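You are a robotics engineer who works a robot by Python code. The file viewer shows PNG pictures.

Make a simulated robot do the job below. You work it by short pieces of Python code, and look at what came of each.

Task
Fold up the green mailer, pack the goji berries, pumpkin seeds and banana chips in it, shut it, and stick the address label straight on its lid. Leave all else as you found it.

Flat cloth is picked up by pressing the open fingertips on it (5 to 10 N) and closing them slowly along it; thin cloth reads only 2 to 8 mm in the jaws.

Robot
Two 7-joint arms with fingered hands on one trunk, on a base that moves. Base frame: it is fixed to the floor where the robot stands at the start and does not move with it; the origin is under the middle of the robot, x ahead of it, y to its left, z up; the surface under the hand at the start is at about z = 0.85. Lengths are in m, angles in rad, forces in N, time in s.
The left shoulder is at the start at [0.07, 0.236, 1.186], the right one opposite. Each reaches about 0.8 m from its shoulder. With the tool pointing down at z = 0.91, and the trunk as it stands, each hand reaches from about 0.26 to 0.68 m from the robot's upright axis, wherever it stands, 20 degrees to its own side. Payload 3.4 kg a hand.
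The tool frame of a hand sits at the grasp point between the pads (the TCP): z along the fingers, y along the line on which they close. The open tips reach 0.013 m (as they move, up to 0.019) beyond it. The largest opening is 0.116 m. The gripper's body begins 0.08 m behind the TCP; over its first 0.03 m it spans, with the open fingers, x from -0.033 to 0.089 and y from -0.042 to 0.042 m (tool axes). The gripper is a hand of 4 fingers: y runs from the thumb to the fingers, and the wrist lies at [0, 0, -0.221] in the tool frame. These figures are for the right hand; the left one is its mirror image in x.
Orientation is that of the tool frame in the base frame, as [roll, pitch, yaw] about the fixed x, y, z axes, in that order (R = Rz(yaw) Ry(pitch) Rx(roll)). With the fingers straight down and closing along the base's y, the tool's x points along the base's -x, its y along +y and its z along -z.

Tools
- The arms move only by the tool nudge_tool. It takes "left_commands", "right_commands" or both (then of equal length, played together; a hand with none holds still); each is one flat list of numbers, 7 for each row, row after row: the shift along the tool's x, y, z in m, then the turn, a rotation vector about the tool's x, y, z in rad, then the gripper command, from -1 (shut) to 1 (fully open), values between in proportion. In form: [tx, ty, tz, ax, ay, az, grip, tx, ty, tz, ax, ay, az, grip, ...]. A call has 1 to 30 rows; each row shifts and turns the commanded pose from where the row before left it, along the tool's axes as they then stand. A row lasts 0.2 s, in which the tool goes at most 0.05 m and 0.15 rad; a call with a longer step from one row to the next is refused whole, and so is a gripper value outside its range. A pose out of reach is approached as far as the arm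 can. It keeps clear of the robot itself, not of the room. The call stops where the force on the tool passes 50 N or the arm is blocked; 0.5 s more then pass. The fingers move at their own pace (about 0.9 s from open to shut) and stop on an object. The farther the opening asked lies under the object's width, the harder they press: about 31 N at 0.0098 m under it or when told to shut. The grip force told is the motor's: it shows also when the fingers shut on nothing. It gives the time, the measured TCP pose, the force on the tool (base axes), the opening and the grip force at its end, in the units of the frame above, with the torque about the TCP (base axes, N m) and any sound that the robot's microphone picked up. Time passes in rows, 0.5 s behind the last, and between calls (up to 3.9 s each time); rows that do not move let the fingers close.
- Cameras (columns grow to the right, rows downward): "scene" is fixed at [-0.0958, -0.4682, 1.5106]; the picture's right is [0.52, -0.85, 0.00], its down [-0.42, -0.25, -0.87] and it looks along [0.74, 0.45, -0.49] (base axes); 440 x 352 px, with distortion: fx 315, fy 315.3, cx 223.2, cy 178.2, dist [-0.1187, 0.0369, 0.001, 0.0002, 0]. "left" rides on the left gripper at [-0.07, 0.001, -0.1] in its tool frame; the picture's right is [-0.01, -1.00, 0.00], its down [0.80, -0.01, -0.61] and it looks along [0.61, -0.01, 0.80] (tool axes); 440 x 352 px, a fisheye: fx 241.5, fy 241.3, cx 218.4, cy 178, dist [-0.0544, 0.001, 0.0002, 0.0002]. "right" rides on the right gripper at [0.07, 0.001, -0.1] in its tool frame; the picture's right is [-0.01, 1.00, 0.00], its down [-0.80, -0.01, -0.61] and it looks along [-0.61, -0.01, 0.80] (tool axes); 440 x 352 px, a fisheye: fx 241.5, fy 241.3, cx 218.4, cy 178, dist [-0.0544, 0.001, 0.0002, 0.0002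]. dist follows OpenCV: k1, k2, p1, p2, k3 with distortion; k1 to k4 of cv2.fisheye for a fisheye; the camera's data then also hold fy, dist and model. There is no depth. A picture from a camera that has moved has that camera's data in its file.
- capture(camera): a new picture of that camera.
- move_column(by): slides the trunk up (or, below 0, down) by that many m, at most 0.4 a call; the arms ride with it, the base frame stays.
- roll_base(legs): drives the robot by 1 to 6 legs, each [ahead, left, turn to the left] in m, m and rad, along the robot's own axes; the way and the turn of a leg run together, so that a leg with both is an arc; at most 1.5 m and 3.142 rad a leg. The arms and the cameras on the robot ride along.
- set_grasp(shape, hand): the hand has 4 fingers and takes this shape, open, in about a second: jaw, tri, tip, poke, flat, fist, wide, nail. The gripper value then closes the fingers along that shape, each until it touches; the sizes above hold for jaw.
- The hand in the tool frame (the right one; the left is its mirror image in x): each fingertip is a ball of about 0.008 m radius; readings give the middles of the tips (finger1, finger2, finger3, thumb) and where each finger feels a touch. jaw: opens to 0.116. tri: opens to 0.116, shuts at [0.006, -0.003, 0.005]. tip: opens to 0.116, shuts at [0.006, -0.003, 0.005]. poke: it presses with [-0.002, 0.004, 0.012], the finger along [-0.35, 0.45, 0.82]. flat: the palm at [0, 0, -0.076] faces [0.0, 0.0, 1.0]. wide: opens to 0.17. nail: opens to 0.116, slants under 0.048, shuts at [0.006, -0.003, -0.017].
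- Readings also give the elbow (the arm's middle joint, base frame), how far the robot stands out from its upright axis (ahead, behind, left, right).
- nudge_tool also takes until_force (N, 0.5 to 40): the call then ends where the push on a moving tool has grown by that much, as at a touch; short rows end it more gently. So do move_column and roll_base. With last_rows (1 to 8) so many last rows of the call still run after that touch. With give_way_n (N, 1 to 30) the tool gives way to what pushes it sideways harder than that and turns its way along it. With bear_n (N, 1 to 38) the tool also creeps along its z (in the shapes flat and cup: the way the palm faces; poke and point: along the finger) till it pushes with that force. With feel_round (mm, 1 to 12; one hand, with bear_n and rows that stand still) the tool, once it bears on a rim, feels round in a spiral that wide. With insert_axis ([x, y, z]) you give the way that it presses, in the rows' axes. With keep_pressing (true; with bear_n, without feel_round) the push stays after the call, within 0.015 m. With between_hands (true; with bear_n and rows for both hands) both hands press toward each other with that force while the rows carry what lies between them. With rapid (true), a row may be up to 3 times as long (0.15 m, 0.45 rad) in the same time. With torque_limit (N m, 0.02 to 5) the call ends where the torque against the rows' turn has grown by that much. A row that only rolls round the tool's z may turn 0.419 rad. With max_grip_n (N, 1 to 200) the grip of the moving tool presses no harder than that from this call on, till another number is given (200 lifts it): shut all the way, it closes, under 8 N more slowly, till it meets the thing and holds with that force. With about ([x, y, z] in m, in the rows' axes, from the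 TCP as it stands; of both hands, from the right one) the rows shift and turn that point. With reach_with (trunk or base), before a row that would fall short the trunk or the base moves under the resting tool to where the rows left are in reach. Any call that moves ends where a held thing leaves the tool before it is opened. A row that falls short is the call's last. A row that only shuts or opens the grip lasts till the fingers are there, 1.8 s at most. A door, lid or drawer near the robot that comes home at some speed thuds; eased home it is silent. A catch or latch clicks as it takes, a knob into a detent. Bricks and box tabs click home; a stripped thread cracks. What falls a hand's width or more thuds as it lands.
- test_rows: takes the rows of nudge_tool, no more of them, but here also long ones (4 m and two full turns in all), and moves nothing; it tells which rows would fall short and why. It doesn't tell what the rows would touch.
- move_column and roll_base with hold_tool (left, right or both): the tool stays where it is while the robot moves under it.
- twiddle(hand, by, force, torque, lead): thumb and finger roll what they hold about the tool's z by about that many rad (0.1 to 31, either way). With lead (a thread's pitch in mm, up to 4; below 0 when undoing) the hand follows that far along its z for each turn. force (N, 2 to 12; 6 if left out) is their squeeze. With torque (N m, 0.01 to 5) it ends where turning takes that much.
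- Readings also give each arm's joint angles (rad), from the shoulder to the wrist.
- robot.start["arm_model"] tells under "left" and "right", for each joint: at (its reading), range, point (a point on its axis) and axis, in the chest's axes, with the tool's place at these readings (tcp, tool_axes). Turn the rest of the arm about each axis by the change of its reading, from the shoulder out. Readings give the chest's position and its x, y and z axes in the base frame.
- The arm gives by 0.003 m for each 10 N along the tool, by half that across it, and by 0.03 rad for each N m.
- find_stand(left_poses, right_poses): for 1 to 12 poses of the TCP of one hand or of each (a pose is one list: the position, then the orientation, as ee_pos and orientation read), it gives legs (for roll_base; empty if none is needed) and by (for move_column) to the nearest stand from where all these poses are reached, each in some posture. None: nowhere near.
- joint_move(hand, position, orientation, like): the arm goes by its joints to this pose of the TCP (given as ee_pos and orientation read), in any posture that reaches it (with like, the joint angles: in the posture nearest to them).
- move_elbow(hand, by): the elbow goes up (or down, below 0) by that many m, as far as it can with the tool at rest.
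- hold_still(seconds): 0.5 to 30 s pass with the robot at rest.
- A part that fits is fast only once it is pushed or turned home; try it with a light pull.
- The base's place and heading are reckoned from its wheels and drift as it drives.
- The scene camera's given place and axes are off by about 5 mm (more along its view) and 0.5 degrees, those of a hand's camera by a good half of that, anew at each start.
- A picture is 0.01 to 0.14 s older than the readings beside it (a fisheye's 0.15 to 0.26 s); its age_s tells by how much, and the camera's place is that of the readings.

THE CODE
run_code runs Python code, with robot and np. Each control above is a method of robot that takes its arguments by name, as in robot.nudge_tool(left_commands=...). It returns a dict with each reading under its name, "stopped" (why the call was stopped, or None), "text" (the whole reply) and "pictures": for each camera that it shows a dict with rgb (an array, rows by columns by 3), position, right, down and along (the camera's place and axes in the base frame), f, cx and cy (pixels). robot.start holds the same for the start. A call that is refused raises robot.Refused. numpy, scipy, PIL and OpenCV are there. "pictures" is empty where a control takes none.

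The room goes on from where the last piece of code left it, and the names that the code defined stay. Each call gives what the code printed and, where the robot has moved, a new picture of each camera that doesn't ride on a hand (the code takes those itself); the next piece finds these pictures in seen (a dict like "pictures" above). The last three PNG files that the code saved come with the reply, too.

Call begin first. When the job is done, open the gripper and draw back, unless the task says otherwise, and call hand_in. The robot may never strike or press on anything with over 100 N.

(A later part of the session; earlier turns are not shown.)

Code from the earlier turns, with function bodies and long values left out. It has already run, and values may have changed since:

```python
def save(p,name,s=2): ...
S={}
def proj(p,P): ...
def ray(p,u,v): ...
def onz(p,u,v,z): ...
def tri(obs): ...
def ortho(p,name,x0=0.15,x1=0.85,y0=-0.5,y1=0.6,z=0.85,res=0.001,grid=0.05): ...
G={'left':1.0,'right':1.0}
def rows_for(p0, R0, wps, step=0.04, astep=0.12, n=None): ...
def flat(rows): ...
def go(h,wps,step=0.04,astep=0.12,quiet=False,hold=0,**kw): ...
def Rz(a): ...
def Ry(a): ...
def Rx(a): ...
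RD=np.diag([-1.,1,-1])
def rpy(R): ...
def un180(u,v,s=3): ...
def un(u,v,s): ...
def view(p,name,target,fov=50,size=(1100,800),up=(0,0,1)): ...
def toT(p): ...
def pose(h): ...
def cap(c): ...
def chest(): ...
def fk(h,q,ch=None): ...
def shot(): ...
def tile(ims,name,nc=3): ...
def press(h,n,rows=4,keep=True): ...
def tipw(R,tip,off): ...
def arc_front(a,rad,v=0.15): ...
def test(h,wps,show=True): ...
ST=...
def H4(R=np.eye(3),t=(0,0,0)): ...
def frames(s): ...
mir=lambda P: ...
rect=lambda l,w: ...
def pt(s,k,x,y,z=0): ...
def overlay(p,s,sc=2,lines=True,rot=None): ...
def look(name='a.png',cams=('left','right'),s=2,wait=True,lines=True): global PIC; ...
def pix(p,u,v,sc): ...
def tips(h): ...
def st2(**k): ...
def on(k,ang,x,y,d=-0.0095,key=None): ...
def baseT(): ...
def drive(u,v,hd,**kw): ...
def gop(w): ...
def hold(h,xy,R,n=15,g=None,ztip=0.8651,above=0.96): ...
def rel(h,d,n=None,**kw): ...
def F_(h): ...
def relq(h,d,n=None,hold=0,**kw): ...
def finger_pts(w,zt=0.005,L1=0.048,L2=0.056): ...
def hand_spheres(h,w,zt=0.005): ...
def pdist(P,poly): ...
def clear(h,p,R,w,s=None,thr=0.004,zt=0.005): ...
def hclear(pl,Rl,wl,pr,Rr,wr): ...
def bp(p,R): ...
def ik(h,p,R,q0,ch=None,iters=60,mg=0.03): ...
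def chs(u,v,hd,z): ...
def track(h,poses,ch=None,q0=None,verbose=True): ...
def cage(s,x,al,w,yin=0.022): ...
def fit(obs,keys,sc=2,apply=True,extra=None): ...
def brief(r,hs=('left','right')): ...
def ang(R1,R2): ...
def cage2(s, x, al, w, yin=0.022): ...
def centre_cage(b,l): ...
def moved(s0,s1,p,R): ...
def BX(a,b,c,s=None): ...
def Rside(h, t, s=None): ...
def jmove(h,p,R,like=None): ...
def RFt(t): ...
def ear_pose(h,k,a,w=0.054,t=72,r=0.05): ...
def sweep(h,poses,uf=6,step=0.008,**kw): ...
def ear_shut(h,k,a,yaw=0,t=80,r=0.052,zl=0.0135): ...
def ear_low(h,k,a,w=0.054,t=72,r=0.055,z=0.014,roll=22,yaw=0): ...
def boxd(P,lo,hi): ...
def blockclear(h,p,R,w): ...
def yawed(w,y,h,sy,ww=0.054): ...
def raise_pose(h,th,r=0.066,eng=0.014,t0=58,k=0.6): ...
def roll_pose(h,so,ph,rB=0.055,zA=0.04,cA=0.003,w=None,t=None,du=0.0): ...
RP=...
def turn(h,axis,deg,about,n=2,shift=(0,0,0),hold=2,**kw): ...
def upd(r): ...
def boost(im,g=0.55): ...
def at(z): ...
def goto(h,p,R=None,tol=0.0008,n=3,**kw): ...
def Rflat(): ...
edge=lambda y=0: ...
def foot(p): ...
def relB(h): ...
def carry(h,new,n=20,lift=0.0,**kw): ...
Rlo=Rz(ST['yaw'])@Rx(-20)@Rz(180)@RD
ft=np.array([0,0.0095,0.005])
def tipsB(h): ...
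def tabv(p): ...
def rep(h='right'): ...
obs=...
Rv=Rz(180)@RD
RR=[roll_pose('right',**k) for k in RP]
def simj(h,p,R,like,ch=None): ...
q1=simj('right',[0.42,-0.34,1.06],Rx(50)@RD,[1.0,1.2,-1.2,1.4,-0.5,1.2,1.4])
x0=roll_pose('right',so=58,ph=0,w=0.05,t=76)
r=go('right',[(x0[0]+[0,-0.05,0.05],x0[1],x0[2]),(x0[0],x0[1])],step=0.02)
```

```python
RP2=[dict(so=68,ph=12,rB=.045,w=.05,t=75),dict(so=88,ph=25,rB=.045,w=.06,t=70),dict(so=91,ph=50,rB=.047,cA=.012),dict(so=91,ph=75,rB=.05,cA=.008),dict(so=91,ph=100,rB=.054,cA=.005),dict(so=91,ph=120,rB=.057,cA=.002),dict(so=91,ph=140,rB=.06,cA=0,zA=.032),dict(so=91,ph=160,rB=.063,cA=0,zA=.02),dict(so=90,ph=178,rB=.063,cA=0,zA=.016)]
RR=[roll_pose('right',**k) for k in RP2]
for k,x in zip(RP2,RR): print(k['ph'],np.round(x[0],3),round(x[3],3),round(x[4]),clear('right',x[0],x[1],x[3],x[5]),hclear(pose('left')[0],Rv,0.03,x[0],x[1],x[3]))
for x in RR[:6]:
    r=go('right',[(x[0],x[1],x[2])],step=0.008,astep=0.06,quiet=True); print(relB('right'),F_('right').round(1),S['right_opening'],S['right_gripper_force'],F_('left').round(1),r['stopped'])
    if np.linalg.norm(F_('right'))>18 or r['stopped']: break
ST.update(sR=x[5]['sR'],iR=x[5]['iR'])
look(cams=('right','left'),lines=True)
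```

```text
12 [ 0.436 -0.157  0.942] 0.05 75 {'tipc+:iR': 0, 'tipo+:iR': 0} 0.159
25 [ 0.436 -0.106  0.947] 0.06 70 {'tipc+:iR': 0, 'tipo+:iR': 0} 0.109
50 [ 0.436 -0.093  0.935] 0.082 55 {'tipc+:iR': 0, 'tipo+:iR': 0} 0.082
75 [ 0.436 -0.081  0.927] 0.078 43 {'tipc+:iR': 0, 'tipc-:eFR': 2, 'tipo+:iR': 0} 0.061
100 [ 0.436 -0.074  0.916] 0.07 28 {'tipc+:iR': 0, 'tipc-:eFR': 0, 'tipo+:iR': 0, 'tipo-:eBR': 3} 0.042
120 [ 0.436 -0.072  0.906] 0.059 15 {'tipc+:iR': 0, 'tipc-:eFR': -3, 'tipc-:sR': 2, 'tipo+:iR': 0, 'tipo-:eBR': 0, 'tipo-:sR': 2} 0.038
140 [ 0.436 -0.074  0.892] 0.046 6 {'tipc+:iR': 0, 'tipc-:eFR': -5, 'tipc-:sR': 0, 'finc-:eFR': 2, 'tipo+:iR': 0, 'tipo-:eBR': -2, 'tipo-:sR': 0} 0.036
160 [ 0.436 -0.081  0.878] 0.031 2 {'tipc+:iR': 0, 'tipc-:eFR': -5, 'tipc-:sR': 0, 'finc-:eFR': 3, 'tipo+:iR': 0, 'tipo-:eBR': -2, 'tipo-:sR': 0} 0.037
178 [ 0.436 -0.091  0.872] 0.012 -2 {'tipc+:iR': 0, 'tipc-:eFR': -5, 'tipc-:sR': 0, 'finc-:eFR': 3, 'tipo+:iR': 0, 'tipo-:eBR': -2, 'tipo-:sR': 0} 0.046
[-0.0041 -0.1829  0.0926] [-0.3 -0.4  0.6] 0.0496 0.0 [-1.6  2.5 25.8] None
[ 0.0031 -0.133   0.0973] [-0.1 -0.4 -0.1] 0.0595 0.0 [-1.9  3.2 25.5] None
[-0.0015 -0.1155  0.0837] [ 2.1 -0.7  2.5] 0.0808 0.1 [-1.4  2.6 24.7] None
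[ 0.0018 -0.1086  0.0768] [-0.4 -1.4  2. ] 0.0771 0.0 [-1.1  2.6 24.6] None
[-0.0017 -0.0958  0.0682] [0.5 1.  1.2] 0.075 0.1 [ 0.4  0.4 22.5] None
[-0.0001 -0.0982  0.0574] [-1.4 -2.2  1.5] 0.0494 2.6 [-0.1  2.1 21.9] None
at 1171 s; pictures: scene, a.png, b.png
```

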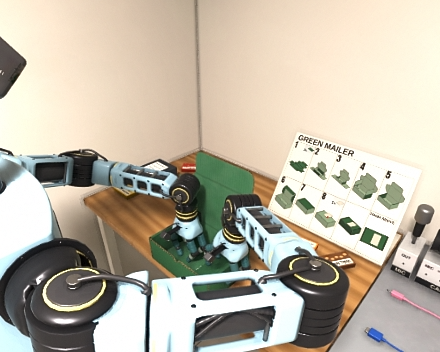

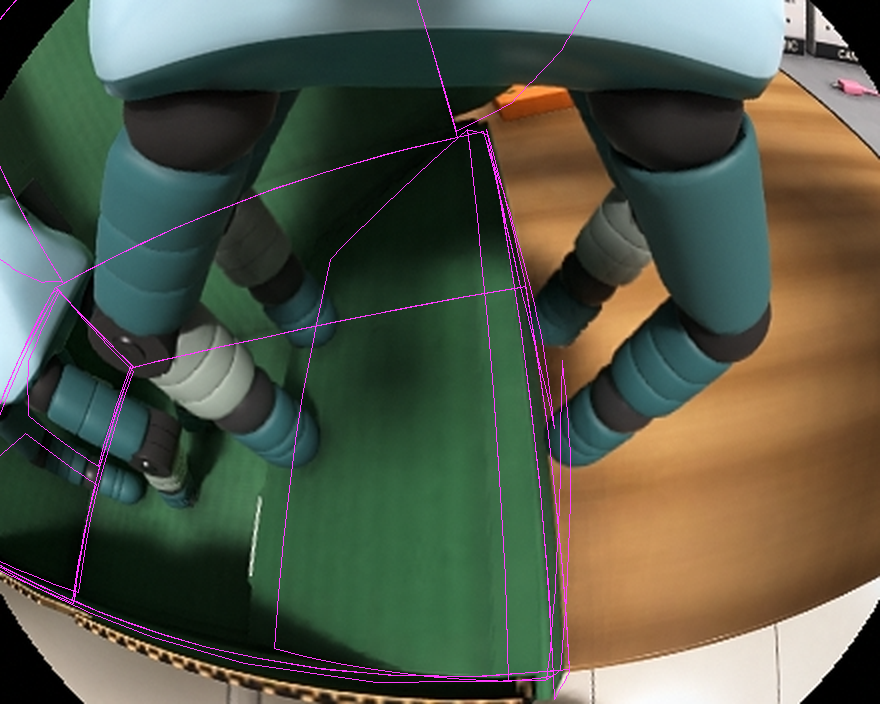

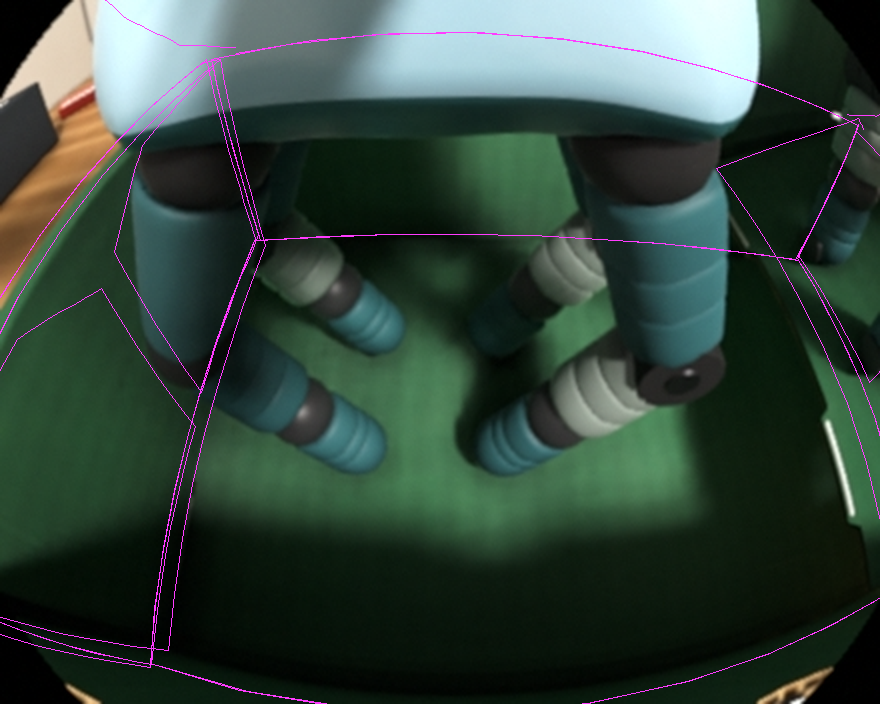

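```python
for x in RR[6:8]:
    r=go('right',[(x[0],x[1],x[2])],step=0.005,astep=0.05,quiet=True,max_grip_n=8); print(relB('right'),F_('right').round(1),S['right_opening'],S['right_gripper_force'],F_('left').round(1),r['stopped'])
    print(tipsB('right')[[0,3]].ravel())
    if np.linalg.norm(F_('right'))>18 or r['stopped']: break
ST.update(sR=x[5]['sR'],iR=x[5]['iR'])
look(cams=('right','left'),lines=False)
```

```text
NEW stopped in row 4 (right hand) the held thing left the tool; the commanded pose is now the measured one
[ 0.0005 -0.0995  0.0417] [1.  1.2 1.3] 0.0456 0.0 [ 0.5  0.4 23. ] stopped in row 4 (right hand): the held thing left the tool; the commanded pose is now the measured one
[-0.018  -0.0669  0.0406 -0.0187 -0.1294  0.0334]
at 1173 s; pictures: scene, a.png, b.png
```

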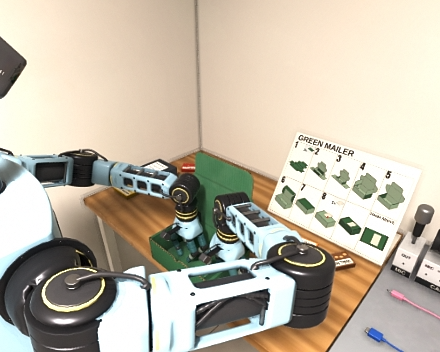

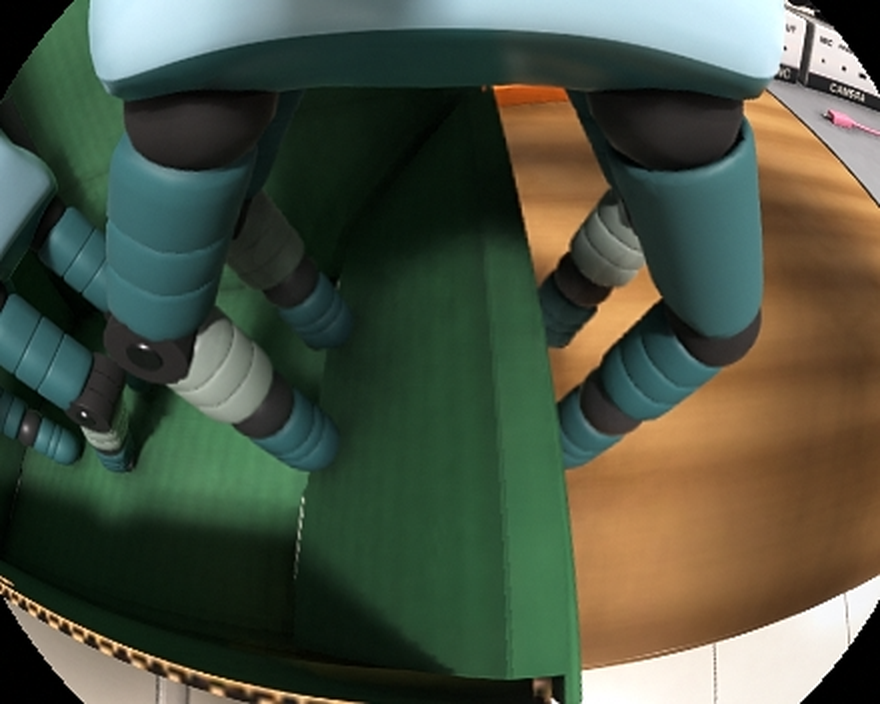

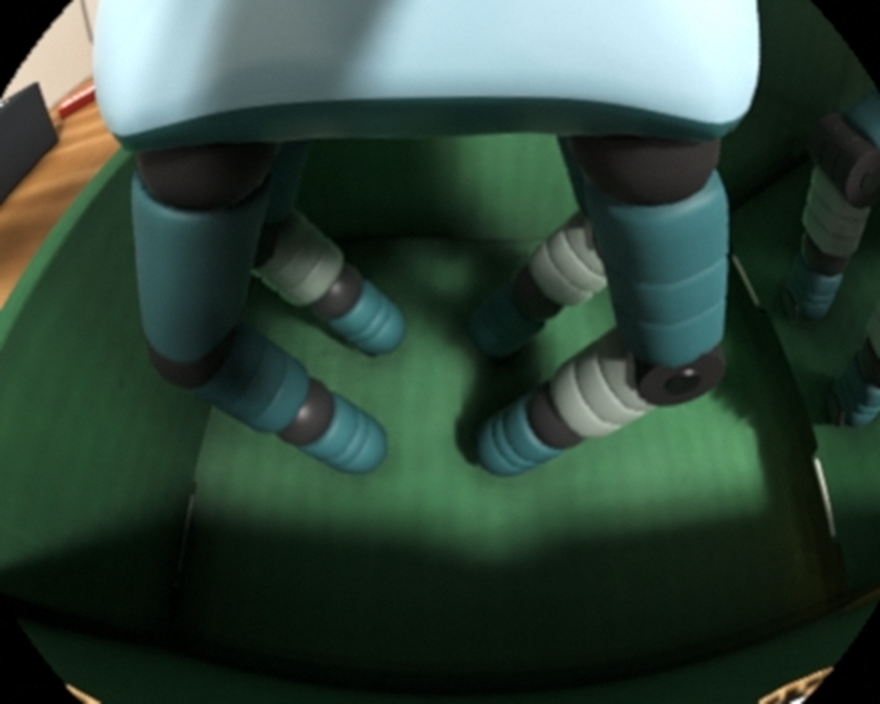

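```python
def rp():
    print('t=%.0f'%S['time'],relB('right'),F_('right').round(1),'op',S['right_opening'],'gf',S['right_gripper_force'],'L',F_('left').round(1),tipsB('right')[[0,3]][:,1:].ravel())
x=RR[7]
for i in range(2):
    r=go('right',[(x[0],x[1],x[2])],step=0.005,astep=0.05,quiet=True); rp()
    if not r['stopped']: break
x=RR[8]
r=go('right',[(BX(0,-0.1135,0.0225),Rz(ST['yaw'])@RD,gop(0.018))],step=0.003,astep=0.05,quiet=True,hold=2); rp()
look(cams=('right','left'),lines=False)
```

```text
t=1175 [-0.0016 -0.108   0.0279] [ 0.1 -3.4  3.8] op 0.03 gf 2.9 L [ 0.5  0.9 23.6] [-0.0882  0.0257 -0.1278  0.0247]
t=1176 [-0.0007 -0.109   0.0278] [-3.   1.7 12.3] op 0.0291 gf 7.9 L [ 1.4  1.4 25.1] [-0.0893  0.025  -0.1275  0.0245]
at 1177 s; pictures: scene, a.png, b.png
```

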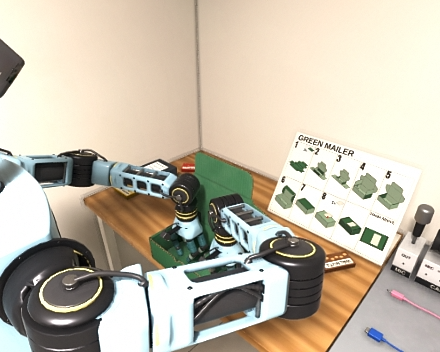

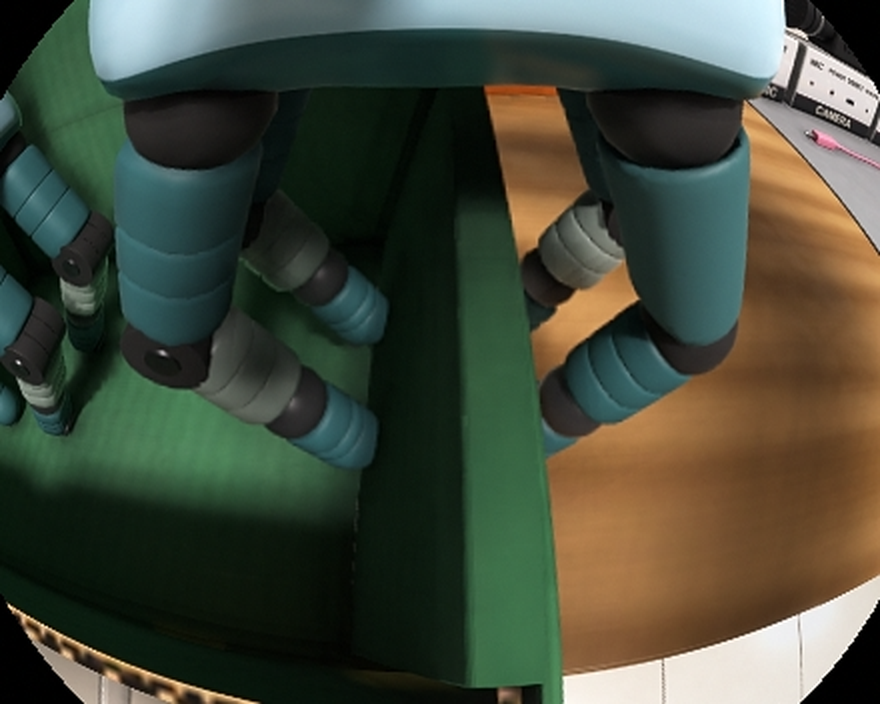

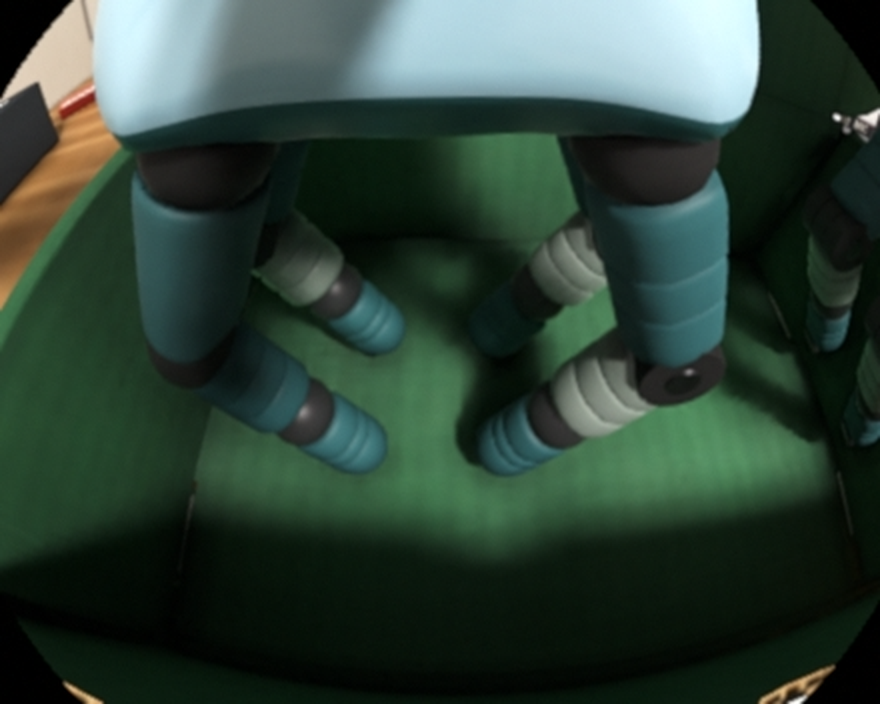

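```python
r=relq('right',[0,0,-0.004],n=2,hold=2,max_grip_n=3); rp()
for i in range(3):
    if tipsB('right')[0,2]<0.0165: break
    r=relq('right',[0,0,-0.003],n=2,hold=1); rp()
r=relq('right',[0,0,F_('right')[2]*0.0003],n=1,hold=1); rp()
G['right']=-1
for gn in (10,15,20,25,31):
    r=relq('right',[0,0,0],n=1,hold=2,max_grip_n=gn); rp()
    if 'click' in r['text']: break
look(cams=('right','left'),lines=False)
```

```text
t=1178 [ 0.0008 -0.1092  0.021 ] [-0.9  4.   7.2] op 0.0312 gf 2.6 L [ 1.7  0.9 24.8] [-0.0855  0.0176 -0.1292  0.0182]
t=1179 [ 0.0016 -0.1095  0.0192] [0.4 4.1 8.4] op 0.0288 gf 2.9 L [ 1.   1.2 24.7] [-0.0857  0.0158 -0.1291  0.0149]
t=1179 [ 0.0018 -0.1096  0.0193] [-1.2  4.4  5.1] op 0.0287 gf 2.9 L [ 0.5  0.7 24.7] [-0.0859  0.016  -0.1293  0.0151]
t=1180 [ 0.0006 -0.1098  0.0191] [0.9 2.5 2.4] op 0.0282 gf 10.0 L [-1.   2.2 25.5] [-0.0878  0.0155 -0.1282  0.0157]
t=1181 [ 0.0008 -0.1137  0.016 ] [-0.  -2.9  0.7] op 0.0242 gf 15.2 L [-0.6  3.2 24.2] [-0.0986  0.0148 -0.1282  0.0144]
t=1182 [ 0.0009 -0.1152  0.0171] [-0.5 -9.9  0.2] op 0.0172 gf 20.0 L [-1.   3.5 25.5] [-0.1065  0.0156 -0.1265  0.0151]
t=1183 [ 0.0009 -0.1153  0.017 ] [ 0.1 -9.5  0.4] op 0.0172 gf 25.2 L [-1.2  2.9 25.2] [-0.1066  0.0155 -0.1266  0.015 ]
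t=1184 [ 0.0009 -0.1154  0.0169] [ -0.5 -10.6  -0.2] op 0.0172 gf 31.3 L [-0.5  2.  25.2] [-0.1072  0.0153 -0.1254  0.0151]
at 1184 s; pictures: scene, a.png, b.png
```

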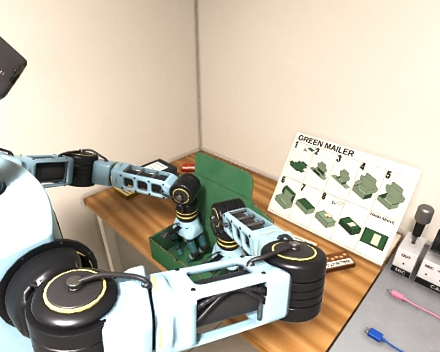

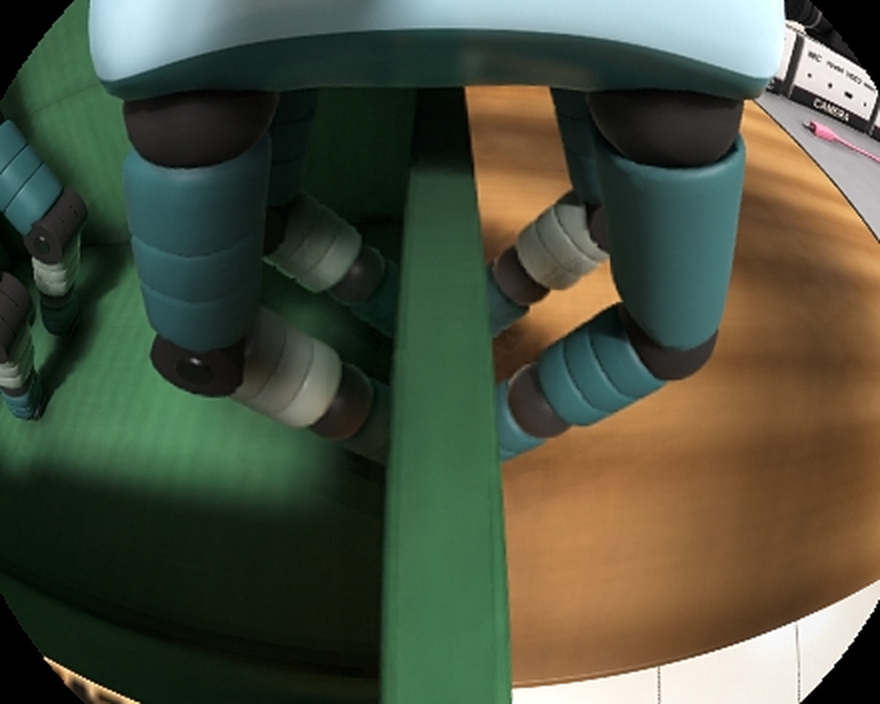

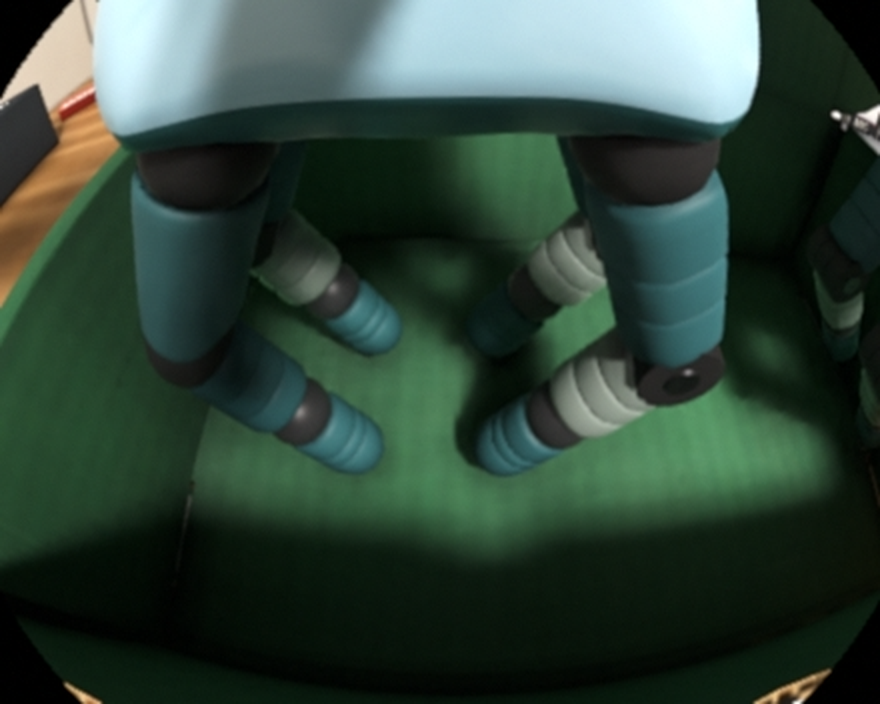

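```python
r=relq('right',[0,-0.002,0],n=1,hold=2,max_grip_n=5); rp()
Rro=Rz(ST['yaw'])@Rx(20)@RD
prp=BX(-0.034,-0.1168,0.036)-Rro@np.array([0,0,0.005])
for i in range(3):
    r=go('right',(prp,Rro),step=0.005,astep=0.04,quiet=True,hold=1); rp()
    if not r['stopped'] and np.linalg.norm(pose('right')[0]-prp)<0.003: break
r=relq('right',[0,0,0],n=1,hold=2,max_grip_n=9); rp()
def touchB(h):
    p,R=pose(h); return [(Rz(-ST['yaw'])@(p+R@np.array(t)-BX(0,0,0))).round(4) for t in S[h+'_touch'] if t is not None]
print(touchB('right'))
Rl=Rz(ST['yaw'])@Rx(-35)@Rz(180)@RD
pl=BX(0.036,-0.1140,0.106)-Rl@ft
W=[(BX(0.006,0.045,0.06),Rv),(BX(0.01,0.0,0.135),Rl),(pl+[0,0.04,0.02],Rl),(pl,Rl)]
test('left',W+[(pl-[0,0,0.03],Rl)]); track('left',W)
```

```text
NEW heard click, click
   SOUND: heard: click, click
t=1185 [ 0.0017 -0.1155  0.0176] [-1.1 -5.3  0. ] op 0.0167 gf 5.4 L [-0.4  1.1 25.2] [-0.1027  0.0149 -0.1278  0.0142]
t=1188 [-0.033  -0.1181  0.0397] [ 4.4  0.  -1.3] op 0.0134 gf 5.3 L [-1.7  0.6 24.3] [-0.1056  0.0411 -0.1275  0.0315]
t=1189 [-0.0333 -0.118   0.0394] [ 4.5  1.2 -2.1] op 0.0131 gf 8.8 L [-3.4  0.5 23.6] [-0.1055  0.0408 -0.1275  0.033 ]
[array([-0.0518, -0.1111,  0.0409]), array([-0.014 , -0.1123,  0.0402]), array([-0.0139, -0.1224,  0.0332]), array([-0.0508, -0.1219,  0.0325])]
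every row is in reach
   left 0 [ 1.21  0.43 -1.41  1.56 -1.89  1.58  2.68] elb [0.28 0.33 1.14] wr [0.44 0.07 1.13]
   left 0 [ 1.07  0.63 -1.11  1.71 -1.6   1.26  2.5 ] elb [0.25 0.38 1.12] wr [0.45 0.15 1.17]
   left 0 [ 1.12  0.39 -1.17  1.47 -1.66  1.23  2.5 ] elb [0.28 0.32 1.12] wr [0.47 0.09 1.16]
   left 0 [ 1.11  0.26 -1.21  1.36 -1.7   1.18  2.51] elb [0.28 0.29 1.11] wr [0.47 0.05 1.14]
at 1189 s; pictures: scene
```

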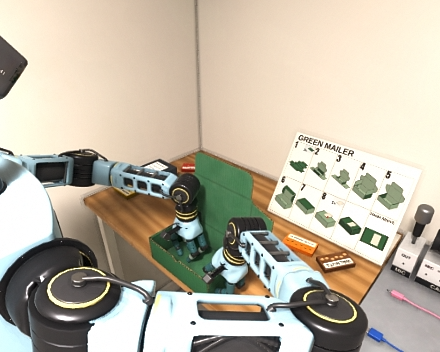

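```python
G['right']=gop(0.045); r=relq('right',[0,0,0],n=1,hold=3,max_grip_n=200)
r=go('right',(BX(-0.034,-0.13,0.125),Rro),step=0.015,quiet=True)
r=go('right',(BX(-0.03,-0.085,0.13),RD),step=0.015)
r=go('left',(BX(0.0,0.045,0.05),Rv),step=0.01,quiet=True)
r=go('left',(BX(-0.03,0.085,0.13),Rv,gop(0.06)),step=0.015)
ST.update(sR=90,iR=180)
look(cams=('right','left'),lines=False)
ims=[boost(view(PIC['left'],None,BX(0.0,-0.114,0.008),fov=34,size=(1200,500)),0.45),boost(view(PIC['right'],None,BX(0.0,0.114,0.008),fov=34,size=(1200,500)),0.45)]
tile(ims,'c.png',1)
```

```text
t=1194.0 stop=None
  right pT=[ 0.406  -0.0608  0.9798] z=[ 0. -0. -1.] y=[ 0.  1. -0.] F=[-0.4  0.4  0.1] op=0.0445 gf=0.0 elb=[ 0.29 -0.34  1.22]
t=1197.8 stop=None
  left pT=[0.4066 0.1121 0.9793] z=[ 0.  0. -1.] y=[-0. -1. -0.] F=[ 0.3  0.6 -0.8] op=0.0592 gf=0.0 elb=[0.27 0.39 1.16]
at 1198 s; pictures: scene, a.png, b.png, c.png
```

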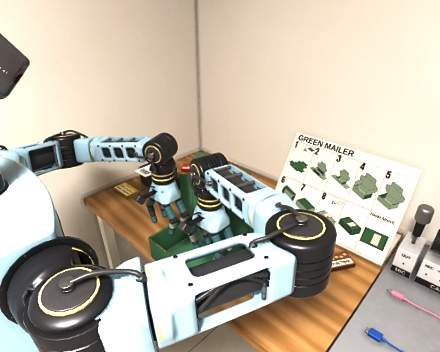

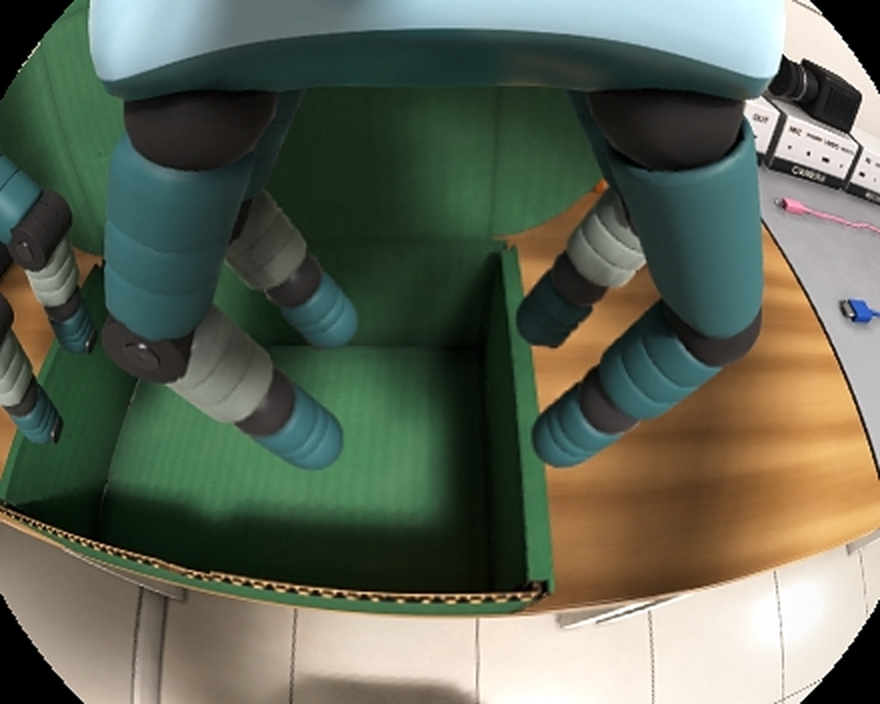

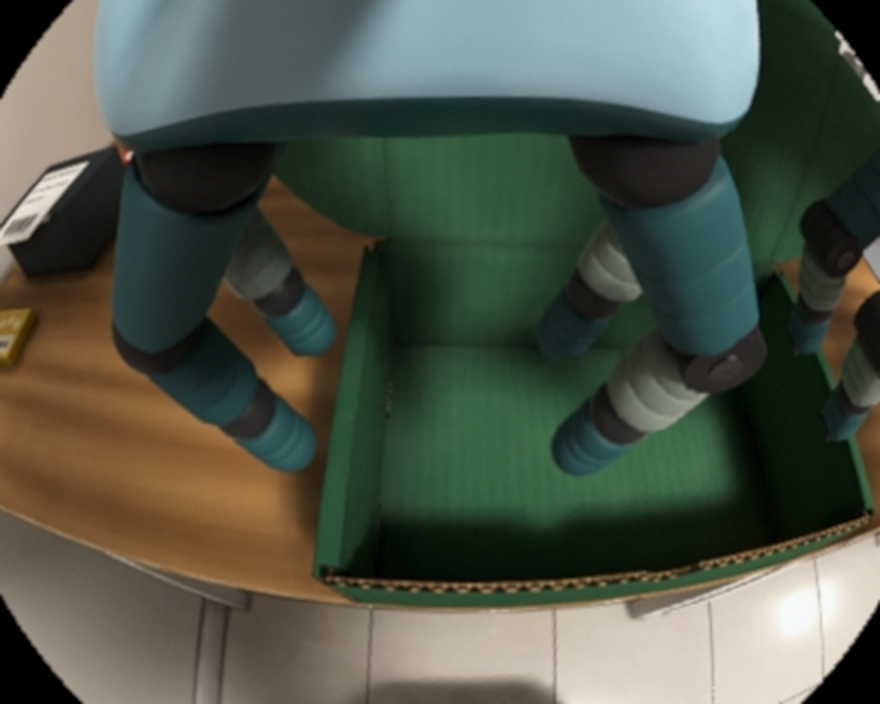

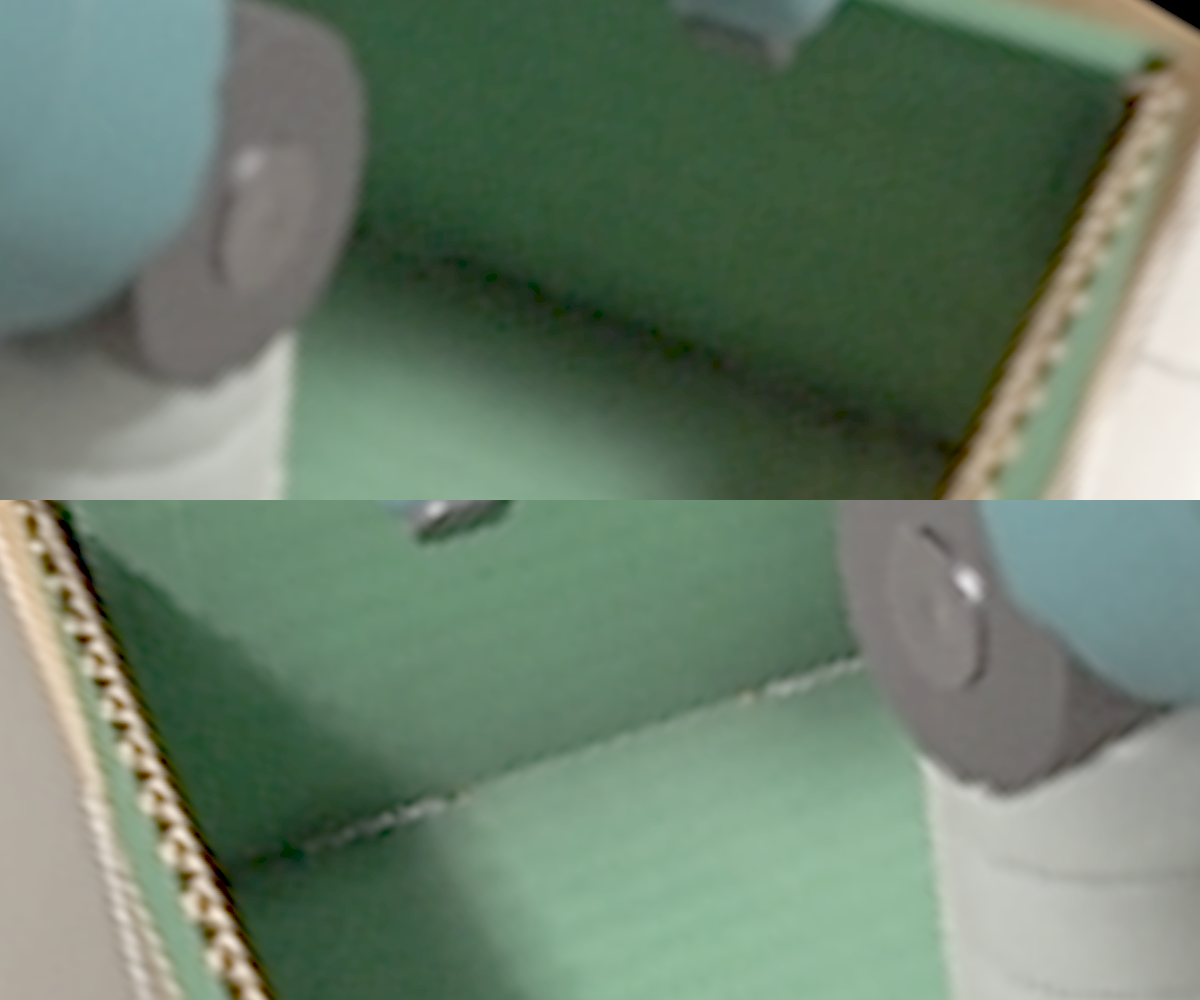

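```python
Lpark=(np.array([0.38,0.27,1.02]),Rv)
r=go('left',Lpark,step=0.03,quiet=True)
Rp=Rz(ST['yaw'])@Rx(40)@Rz(90)@RD
r=go('right',[(BX(-0.004,0.03,0.14),Rp,gop(0.07)),(BX(-0.002,0.06,0.034),Rp)],step=0.02,astep=0.12)
upd(robot.hold_still(seconds=0.6)); pL=cap('right')
r=go('right',[(BX(-0.004,0.03,0.14),Rp),(np.array([0.38,-0.2,1.03]),Rx(10)@Rz(20)@RD)],step=0.025,quiet=True)
Rq=Rz(ST['yaw'])@Rx(-40)@Rz(-90)@Rv
r=go('left',[(BX(-0.004,-0.03,0.14),Rq,gop(0.07)),(BX(-0.002,-0.06,0.034),Rq)],step=0.02,astep=0.12)
upd(robot.hold_still(seconds=0.6)); pR=cap('left')
ims=[boost(view(pL,None,BX(0.0,0.114,0.006),fov=60,size=(1400,260)),0.45),boost(view(pR,None,BX(0.0,-0.114,0.006),fov=60,size=(1400,260)),0.45)]
tile(ims,'a.png',1)
```

```text
t=1205.5 stop=None
  right pT=[0.4345 0.0841 0.8827] z=[-0.    0.64 -0.76] y=[-1. -0.  0.] F=[-0.6  0.4 -0.7] op=0.0697 gf=0.0 elb=[ 0.28 -0.31  1.12]
t=1215.3 stop=None
  left pT=[ 0.4355 -0.0346  0.8837] z=[-0.   -0.64 -0.77] y=[-1.   -0.01  0.01] F=[-0.1 -0.2 -0.5] op=0.0687 gf=0.0 elb=[0.25 0.35 1.08]
at 1216 s; pictures: scene, a.png
```

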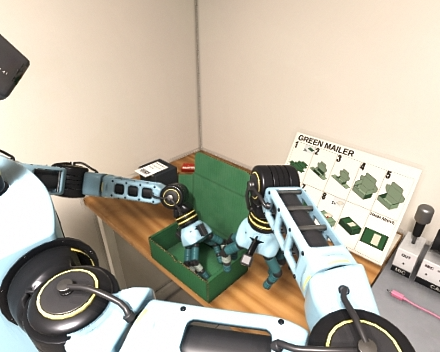

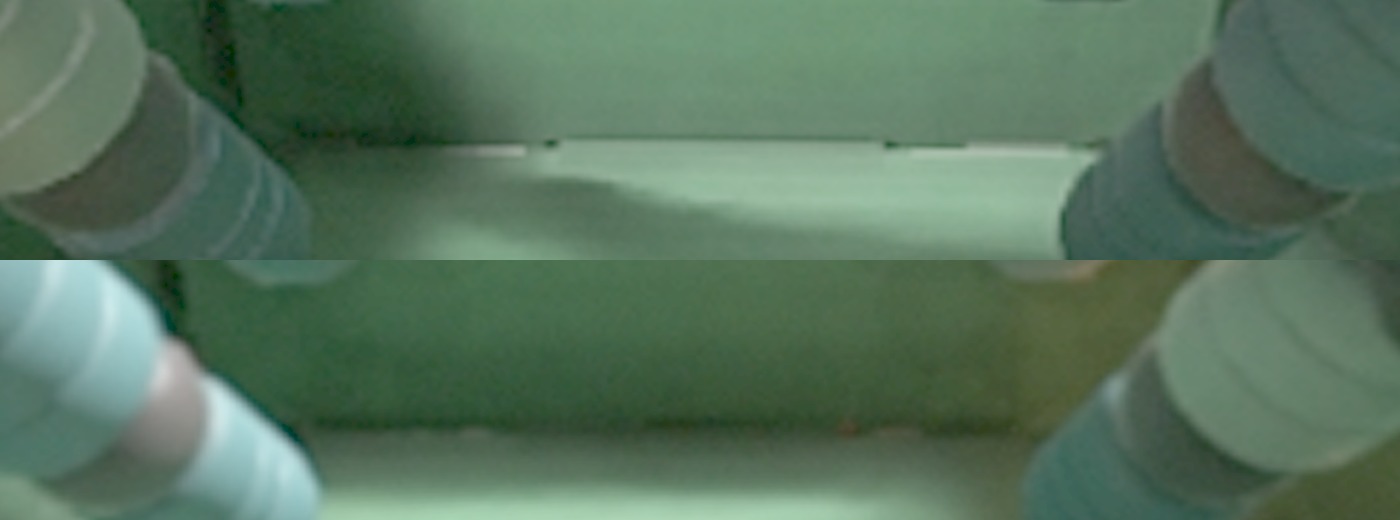

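```python
r=go('left',[(BX(-0.004,-0.03,0.14),Rq),(BX(-0.034,0.10,0.14),Rv,gop(0.04)),(BX(-0.034,0.135,0.11),Rlo)],step=0.025,quiet=True)
Rlo=Rz(ST['yaw'])@Rx(-20)@Rz(180)@RD
pl=BX(-0.034,0.1175,0.045)-Rlo@np.array([0,0,0.005])
r=goto('left',pl,Rlo,step=0.012)
r=upd(robot.nudge_tool(left_commands=[0,0,0,0,0,0,-1]*8,max_grip_n=4)); G['left']=-1; brief(r,('left',)); print(touchB('left'))
Rr=Rz(ST['yaw'])@Rx(35)@RD
tb=touchB('left'); vin=np.mean([t[1] for t in tb[:2]]) if len(tb)==4 else 0.1125
pr=BX(0.036,vin+0.0015,0.104)-Rr@ft
r=go('right',[(BX(0.0,-0.04,0.16),Rr,gop(0.004)),(pr+[0,-0.04,0.02],Rr),(pr,Rr)],step=0.02,astep=0.1,quiet=True); r=goto('right',pr,Rr); brief(r); print(tipsB('right'))
look(cams=('left','right'),lines=False)
```

```text
t=1226.7 stop=None
  left pT=[0.4009 0.1446 0.8983] z=[ 0.   -0.34 -0.94] y=[ 0.   -0.94  0.34] F=[ 0.9 -0.3 -0.2] op=0.0057 gf=4.1 elb=[0.2  0.45 1.13]
  | left_touch: [[-0.0191, 0.0064, 0.0029], [0.0194, 0.0056, 0.0032], [0.0187, -0.0057, 0.0067], [-0.0178, -0.0065, 0.0064]]
[array([-0.0542,  0.1126,  0.0477]), array([-0.0157,  0.1133,  0.0473]), array([-0.0164,  0.1227,  0.0401]), array([-0.0529,  0.1235,  0.04  ])]
t=1232.6 stop=None
  left pT=[0.402  0.1453 0.8991] z=[ 0.   -0.34 -0.94] y=[ 0.   -0.94  0.34] F=[-0.4  0.   0. ] op=0.0069 gf=3.9 elb=[0.2  0.45 1.13]
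  right pT=[0.4716 0.1285 0.9528] z=[ 0.    0.57 -0.82] y=[-0.    0.82  0.57] F=[-1.3  1.5  0. ] op=0.0043 gf=0.1 elb=[ 0.31 -0.26  1.17]
  | left_touch: [[-0.0189, 0.0058, 0.0036], [0.0195, 0.0055, 0.0026], [0.0198, -0.0053, 0.007], [-0.0182, -0.0061, 0.0067]]
[[0.017  0.1142 0.1059]
 [0.0547 0.1149 0.1044]
 [0.0552 0.0986 0.0941]
 [0.0171 0.0991 0.093 ]]
at 1233 s; pictures: scene, a.png, b.png
```

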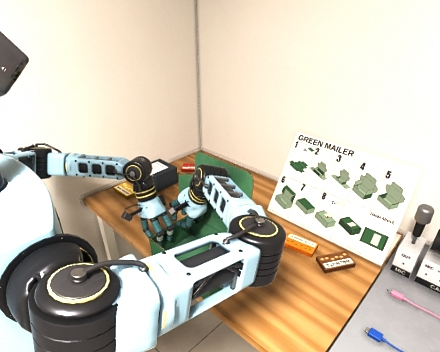

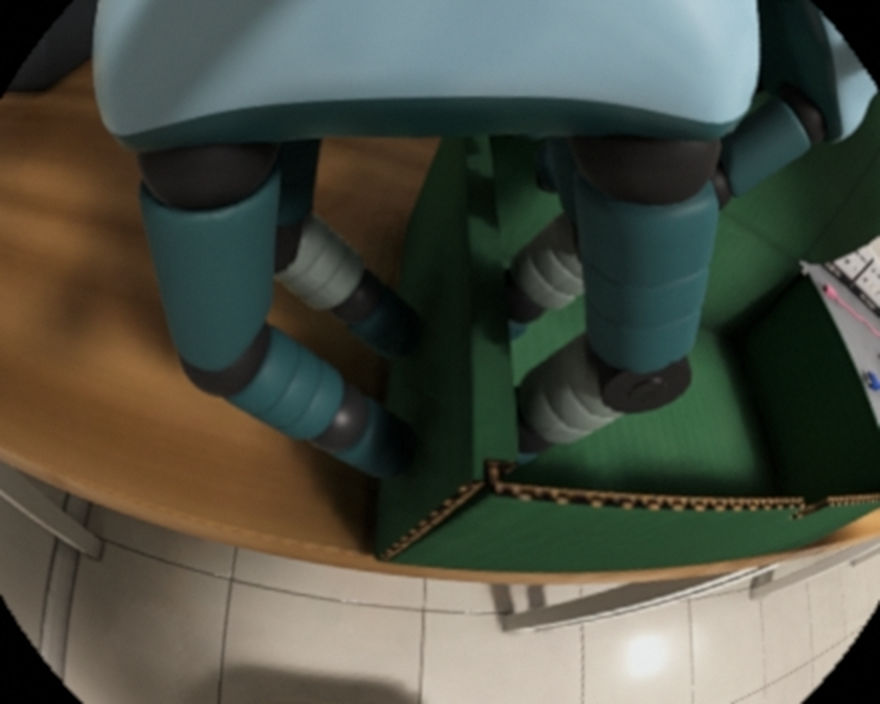

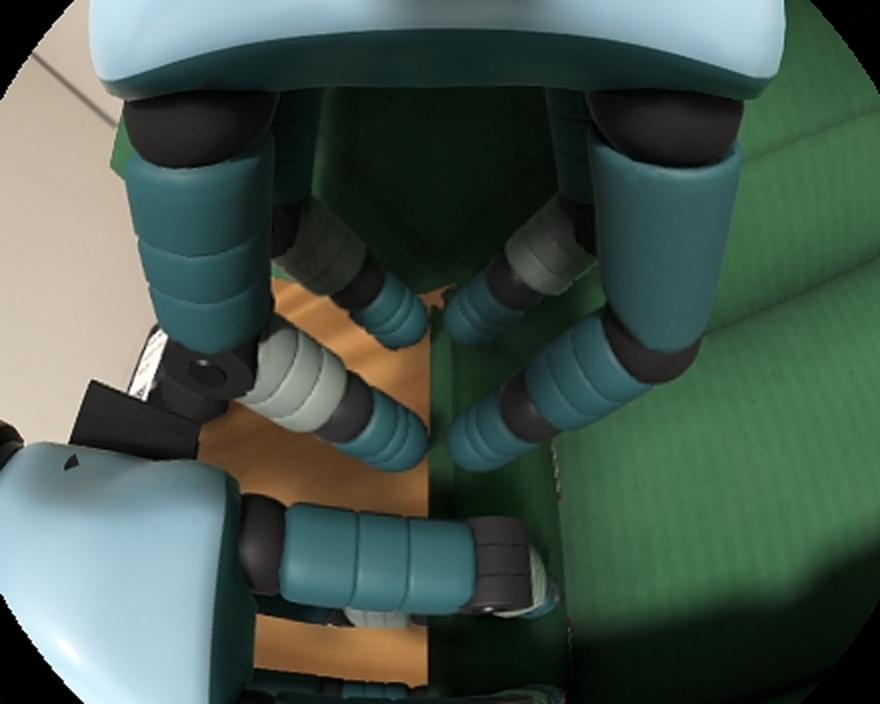

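```python
r=relq('right',[0,0.0005,-0.020],n=10,until_force=3); rep()
for i in range(16):
    vc=0.0003 if tipsB('right')[:2,1].mean()<vin+0.003 else -0.0003
    r=relq('right',[0,vc,-0.002],n=1,hold=1)
    if i%3==0: rep()
    if F_('right')[2]>41 or r['stopped']: break
rep(); print(S['right_touch']); ims=[tabv(cap('right'))]
for i in range(3):
    upd(robot.hold_still(seconds=30)); rep(); ims.append(tabv(cap('right')))
tile(ims,'c.png',2)
```

```text
t=1236 [0.0344 0.1036 0.0847] [-1.  -0.8  2. ] L [-0.4 -0.2 -0.3] [0.1144 0.0878 0.1151 0.0863] op 0.0061 0.0043
t=1236 [0.0344 0.1039 0.0847] [-0.8 -1.1  5.1] L [ 0.2  1.1 -0.5] [0.1145 0.0864 0.1154 0.0863] op 0.0061 0.0037
t=1238 [0.0349 0.1027 0.0837] [ 0.2 -1.2 15.4] L [1.8 1.2 0.1] [0.1153 0.0867 0.1146 0.0865] op 0.0069 0.0048
t=1241 [0.0341 0.103  0.0848] [-0.4 -1.2 29.9] L [2.5 2.  0.7] [0.115  0.0872 0.1152 0.087 ] op 0.0069 0.0039
t=1244 [0.0339 0.1041 0.0845] [-2.3 -1.9 40.2] L [4.6 2.3 0.5] [0.1161 0.087  0.1161 0.0866] op 0.0066 0.0043
t=1244 [0.0339 0.1041 0.0845] [-2.4 -0.8 42.8] L [4.9 2.5 0.8] [0.1161 0.0871 0.1161 0.0866] op 0.0067 0.004
[[0.0223, 0.0118, 0.0127], [-0.0175, 0.0127, 0.0142], None, None]
t=1274 [0.0338 0.1041 0.0848] [-3.1  0.2 43.1] L [ 3.4  2.4 -0.5] [0.1147 0.087  0.1151 0.0866] op 0.0067 0.0038
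t=1304 [0.0337 0.1043 0.0848] [-2.7  0.  43.6] L [2.3 0.5 0. ] [0.1149 0.087  0.1153 0.0866] op 0.0064 0.0041
t=1334 [0.0338 0.1044 0.0849] [-1.3  1.3 42.8] L [ 1.4 -0.4 -0.6] [0.115  0.0871 0.1154 0.0867] op 0.0059 0.0042
at 1335 s; pictures: scene, c.png
```

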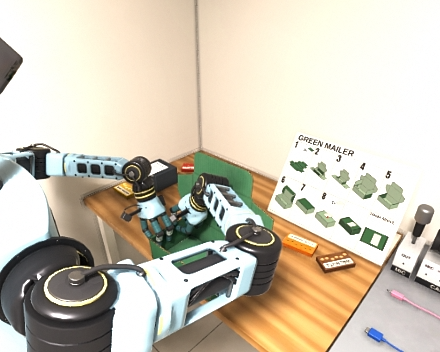

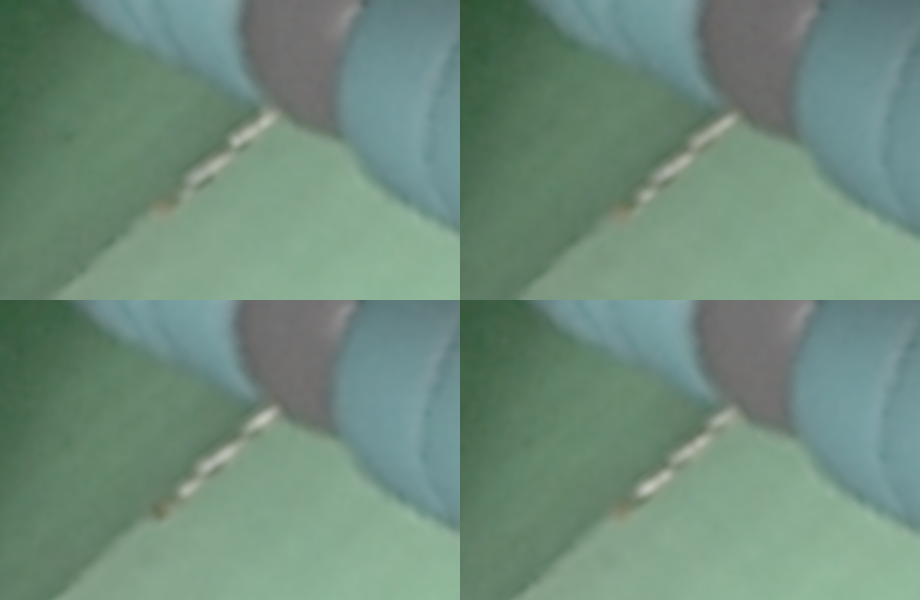

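```python
r=relq('right',[0,0,0.018],n=9,hold=1); rep()
r=relq('right',[0,-0.01,0.015],n=3,hold=1)
G['left']=gop(0.05); r=relq('left',[0,0,0],n=1,hold=3,max_grip_n=200)
r=go('right',[(BX(0.0,-0.02,0.16),Rr),(np.array([0.42,-0.24,1.04]),RD,1)],step=0.025,quiet=True)
r=go('left',[(BX(-0.034,0.14,0.125),Rlo),(np.array([0.42,0.30,1.05]),Rv,1)],step=0.02,quiet=True)
r=go('right',(np.array([0.60,-0.22,1.03]),RD,1),step=0.025); brief(r,('left',))
look(cams=('left','right','scene'),lines=False)
```

```text
t=1337 [0.0341 0.1056 0.0866] [-0.5  2.2  9.4] L [-3.9 -1.7  0.1] [0.1133 0.0877 0.1147 0.0884] op 0.0059 0.0039
t=1352.0 stop=None
  right pT=[ 0.5996 -0.2195  1.0323] z=[-0.   -0.01 -1.  ] y=[-0.    1.   -0.01] F=[-0.8 -0.5 -1.4] op=0.1155 gf=0.0 elb=[ 0.3  -0.3   1.24]
t=1352.0 stop=None
  left pT=[0.4194 0.2989 1.0492] z=[-0. -0. -1.] y=[-0. -1.  0.] F=[ 0.2  0.6 -0.5] op=0.1156 gf=0.1 elb=[0.18 0.48 1.19]
at 1352 s; pictures: scene, a.png, b.png, c.png
```

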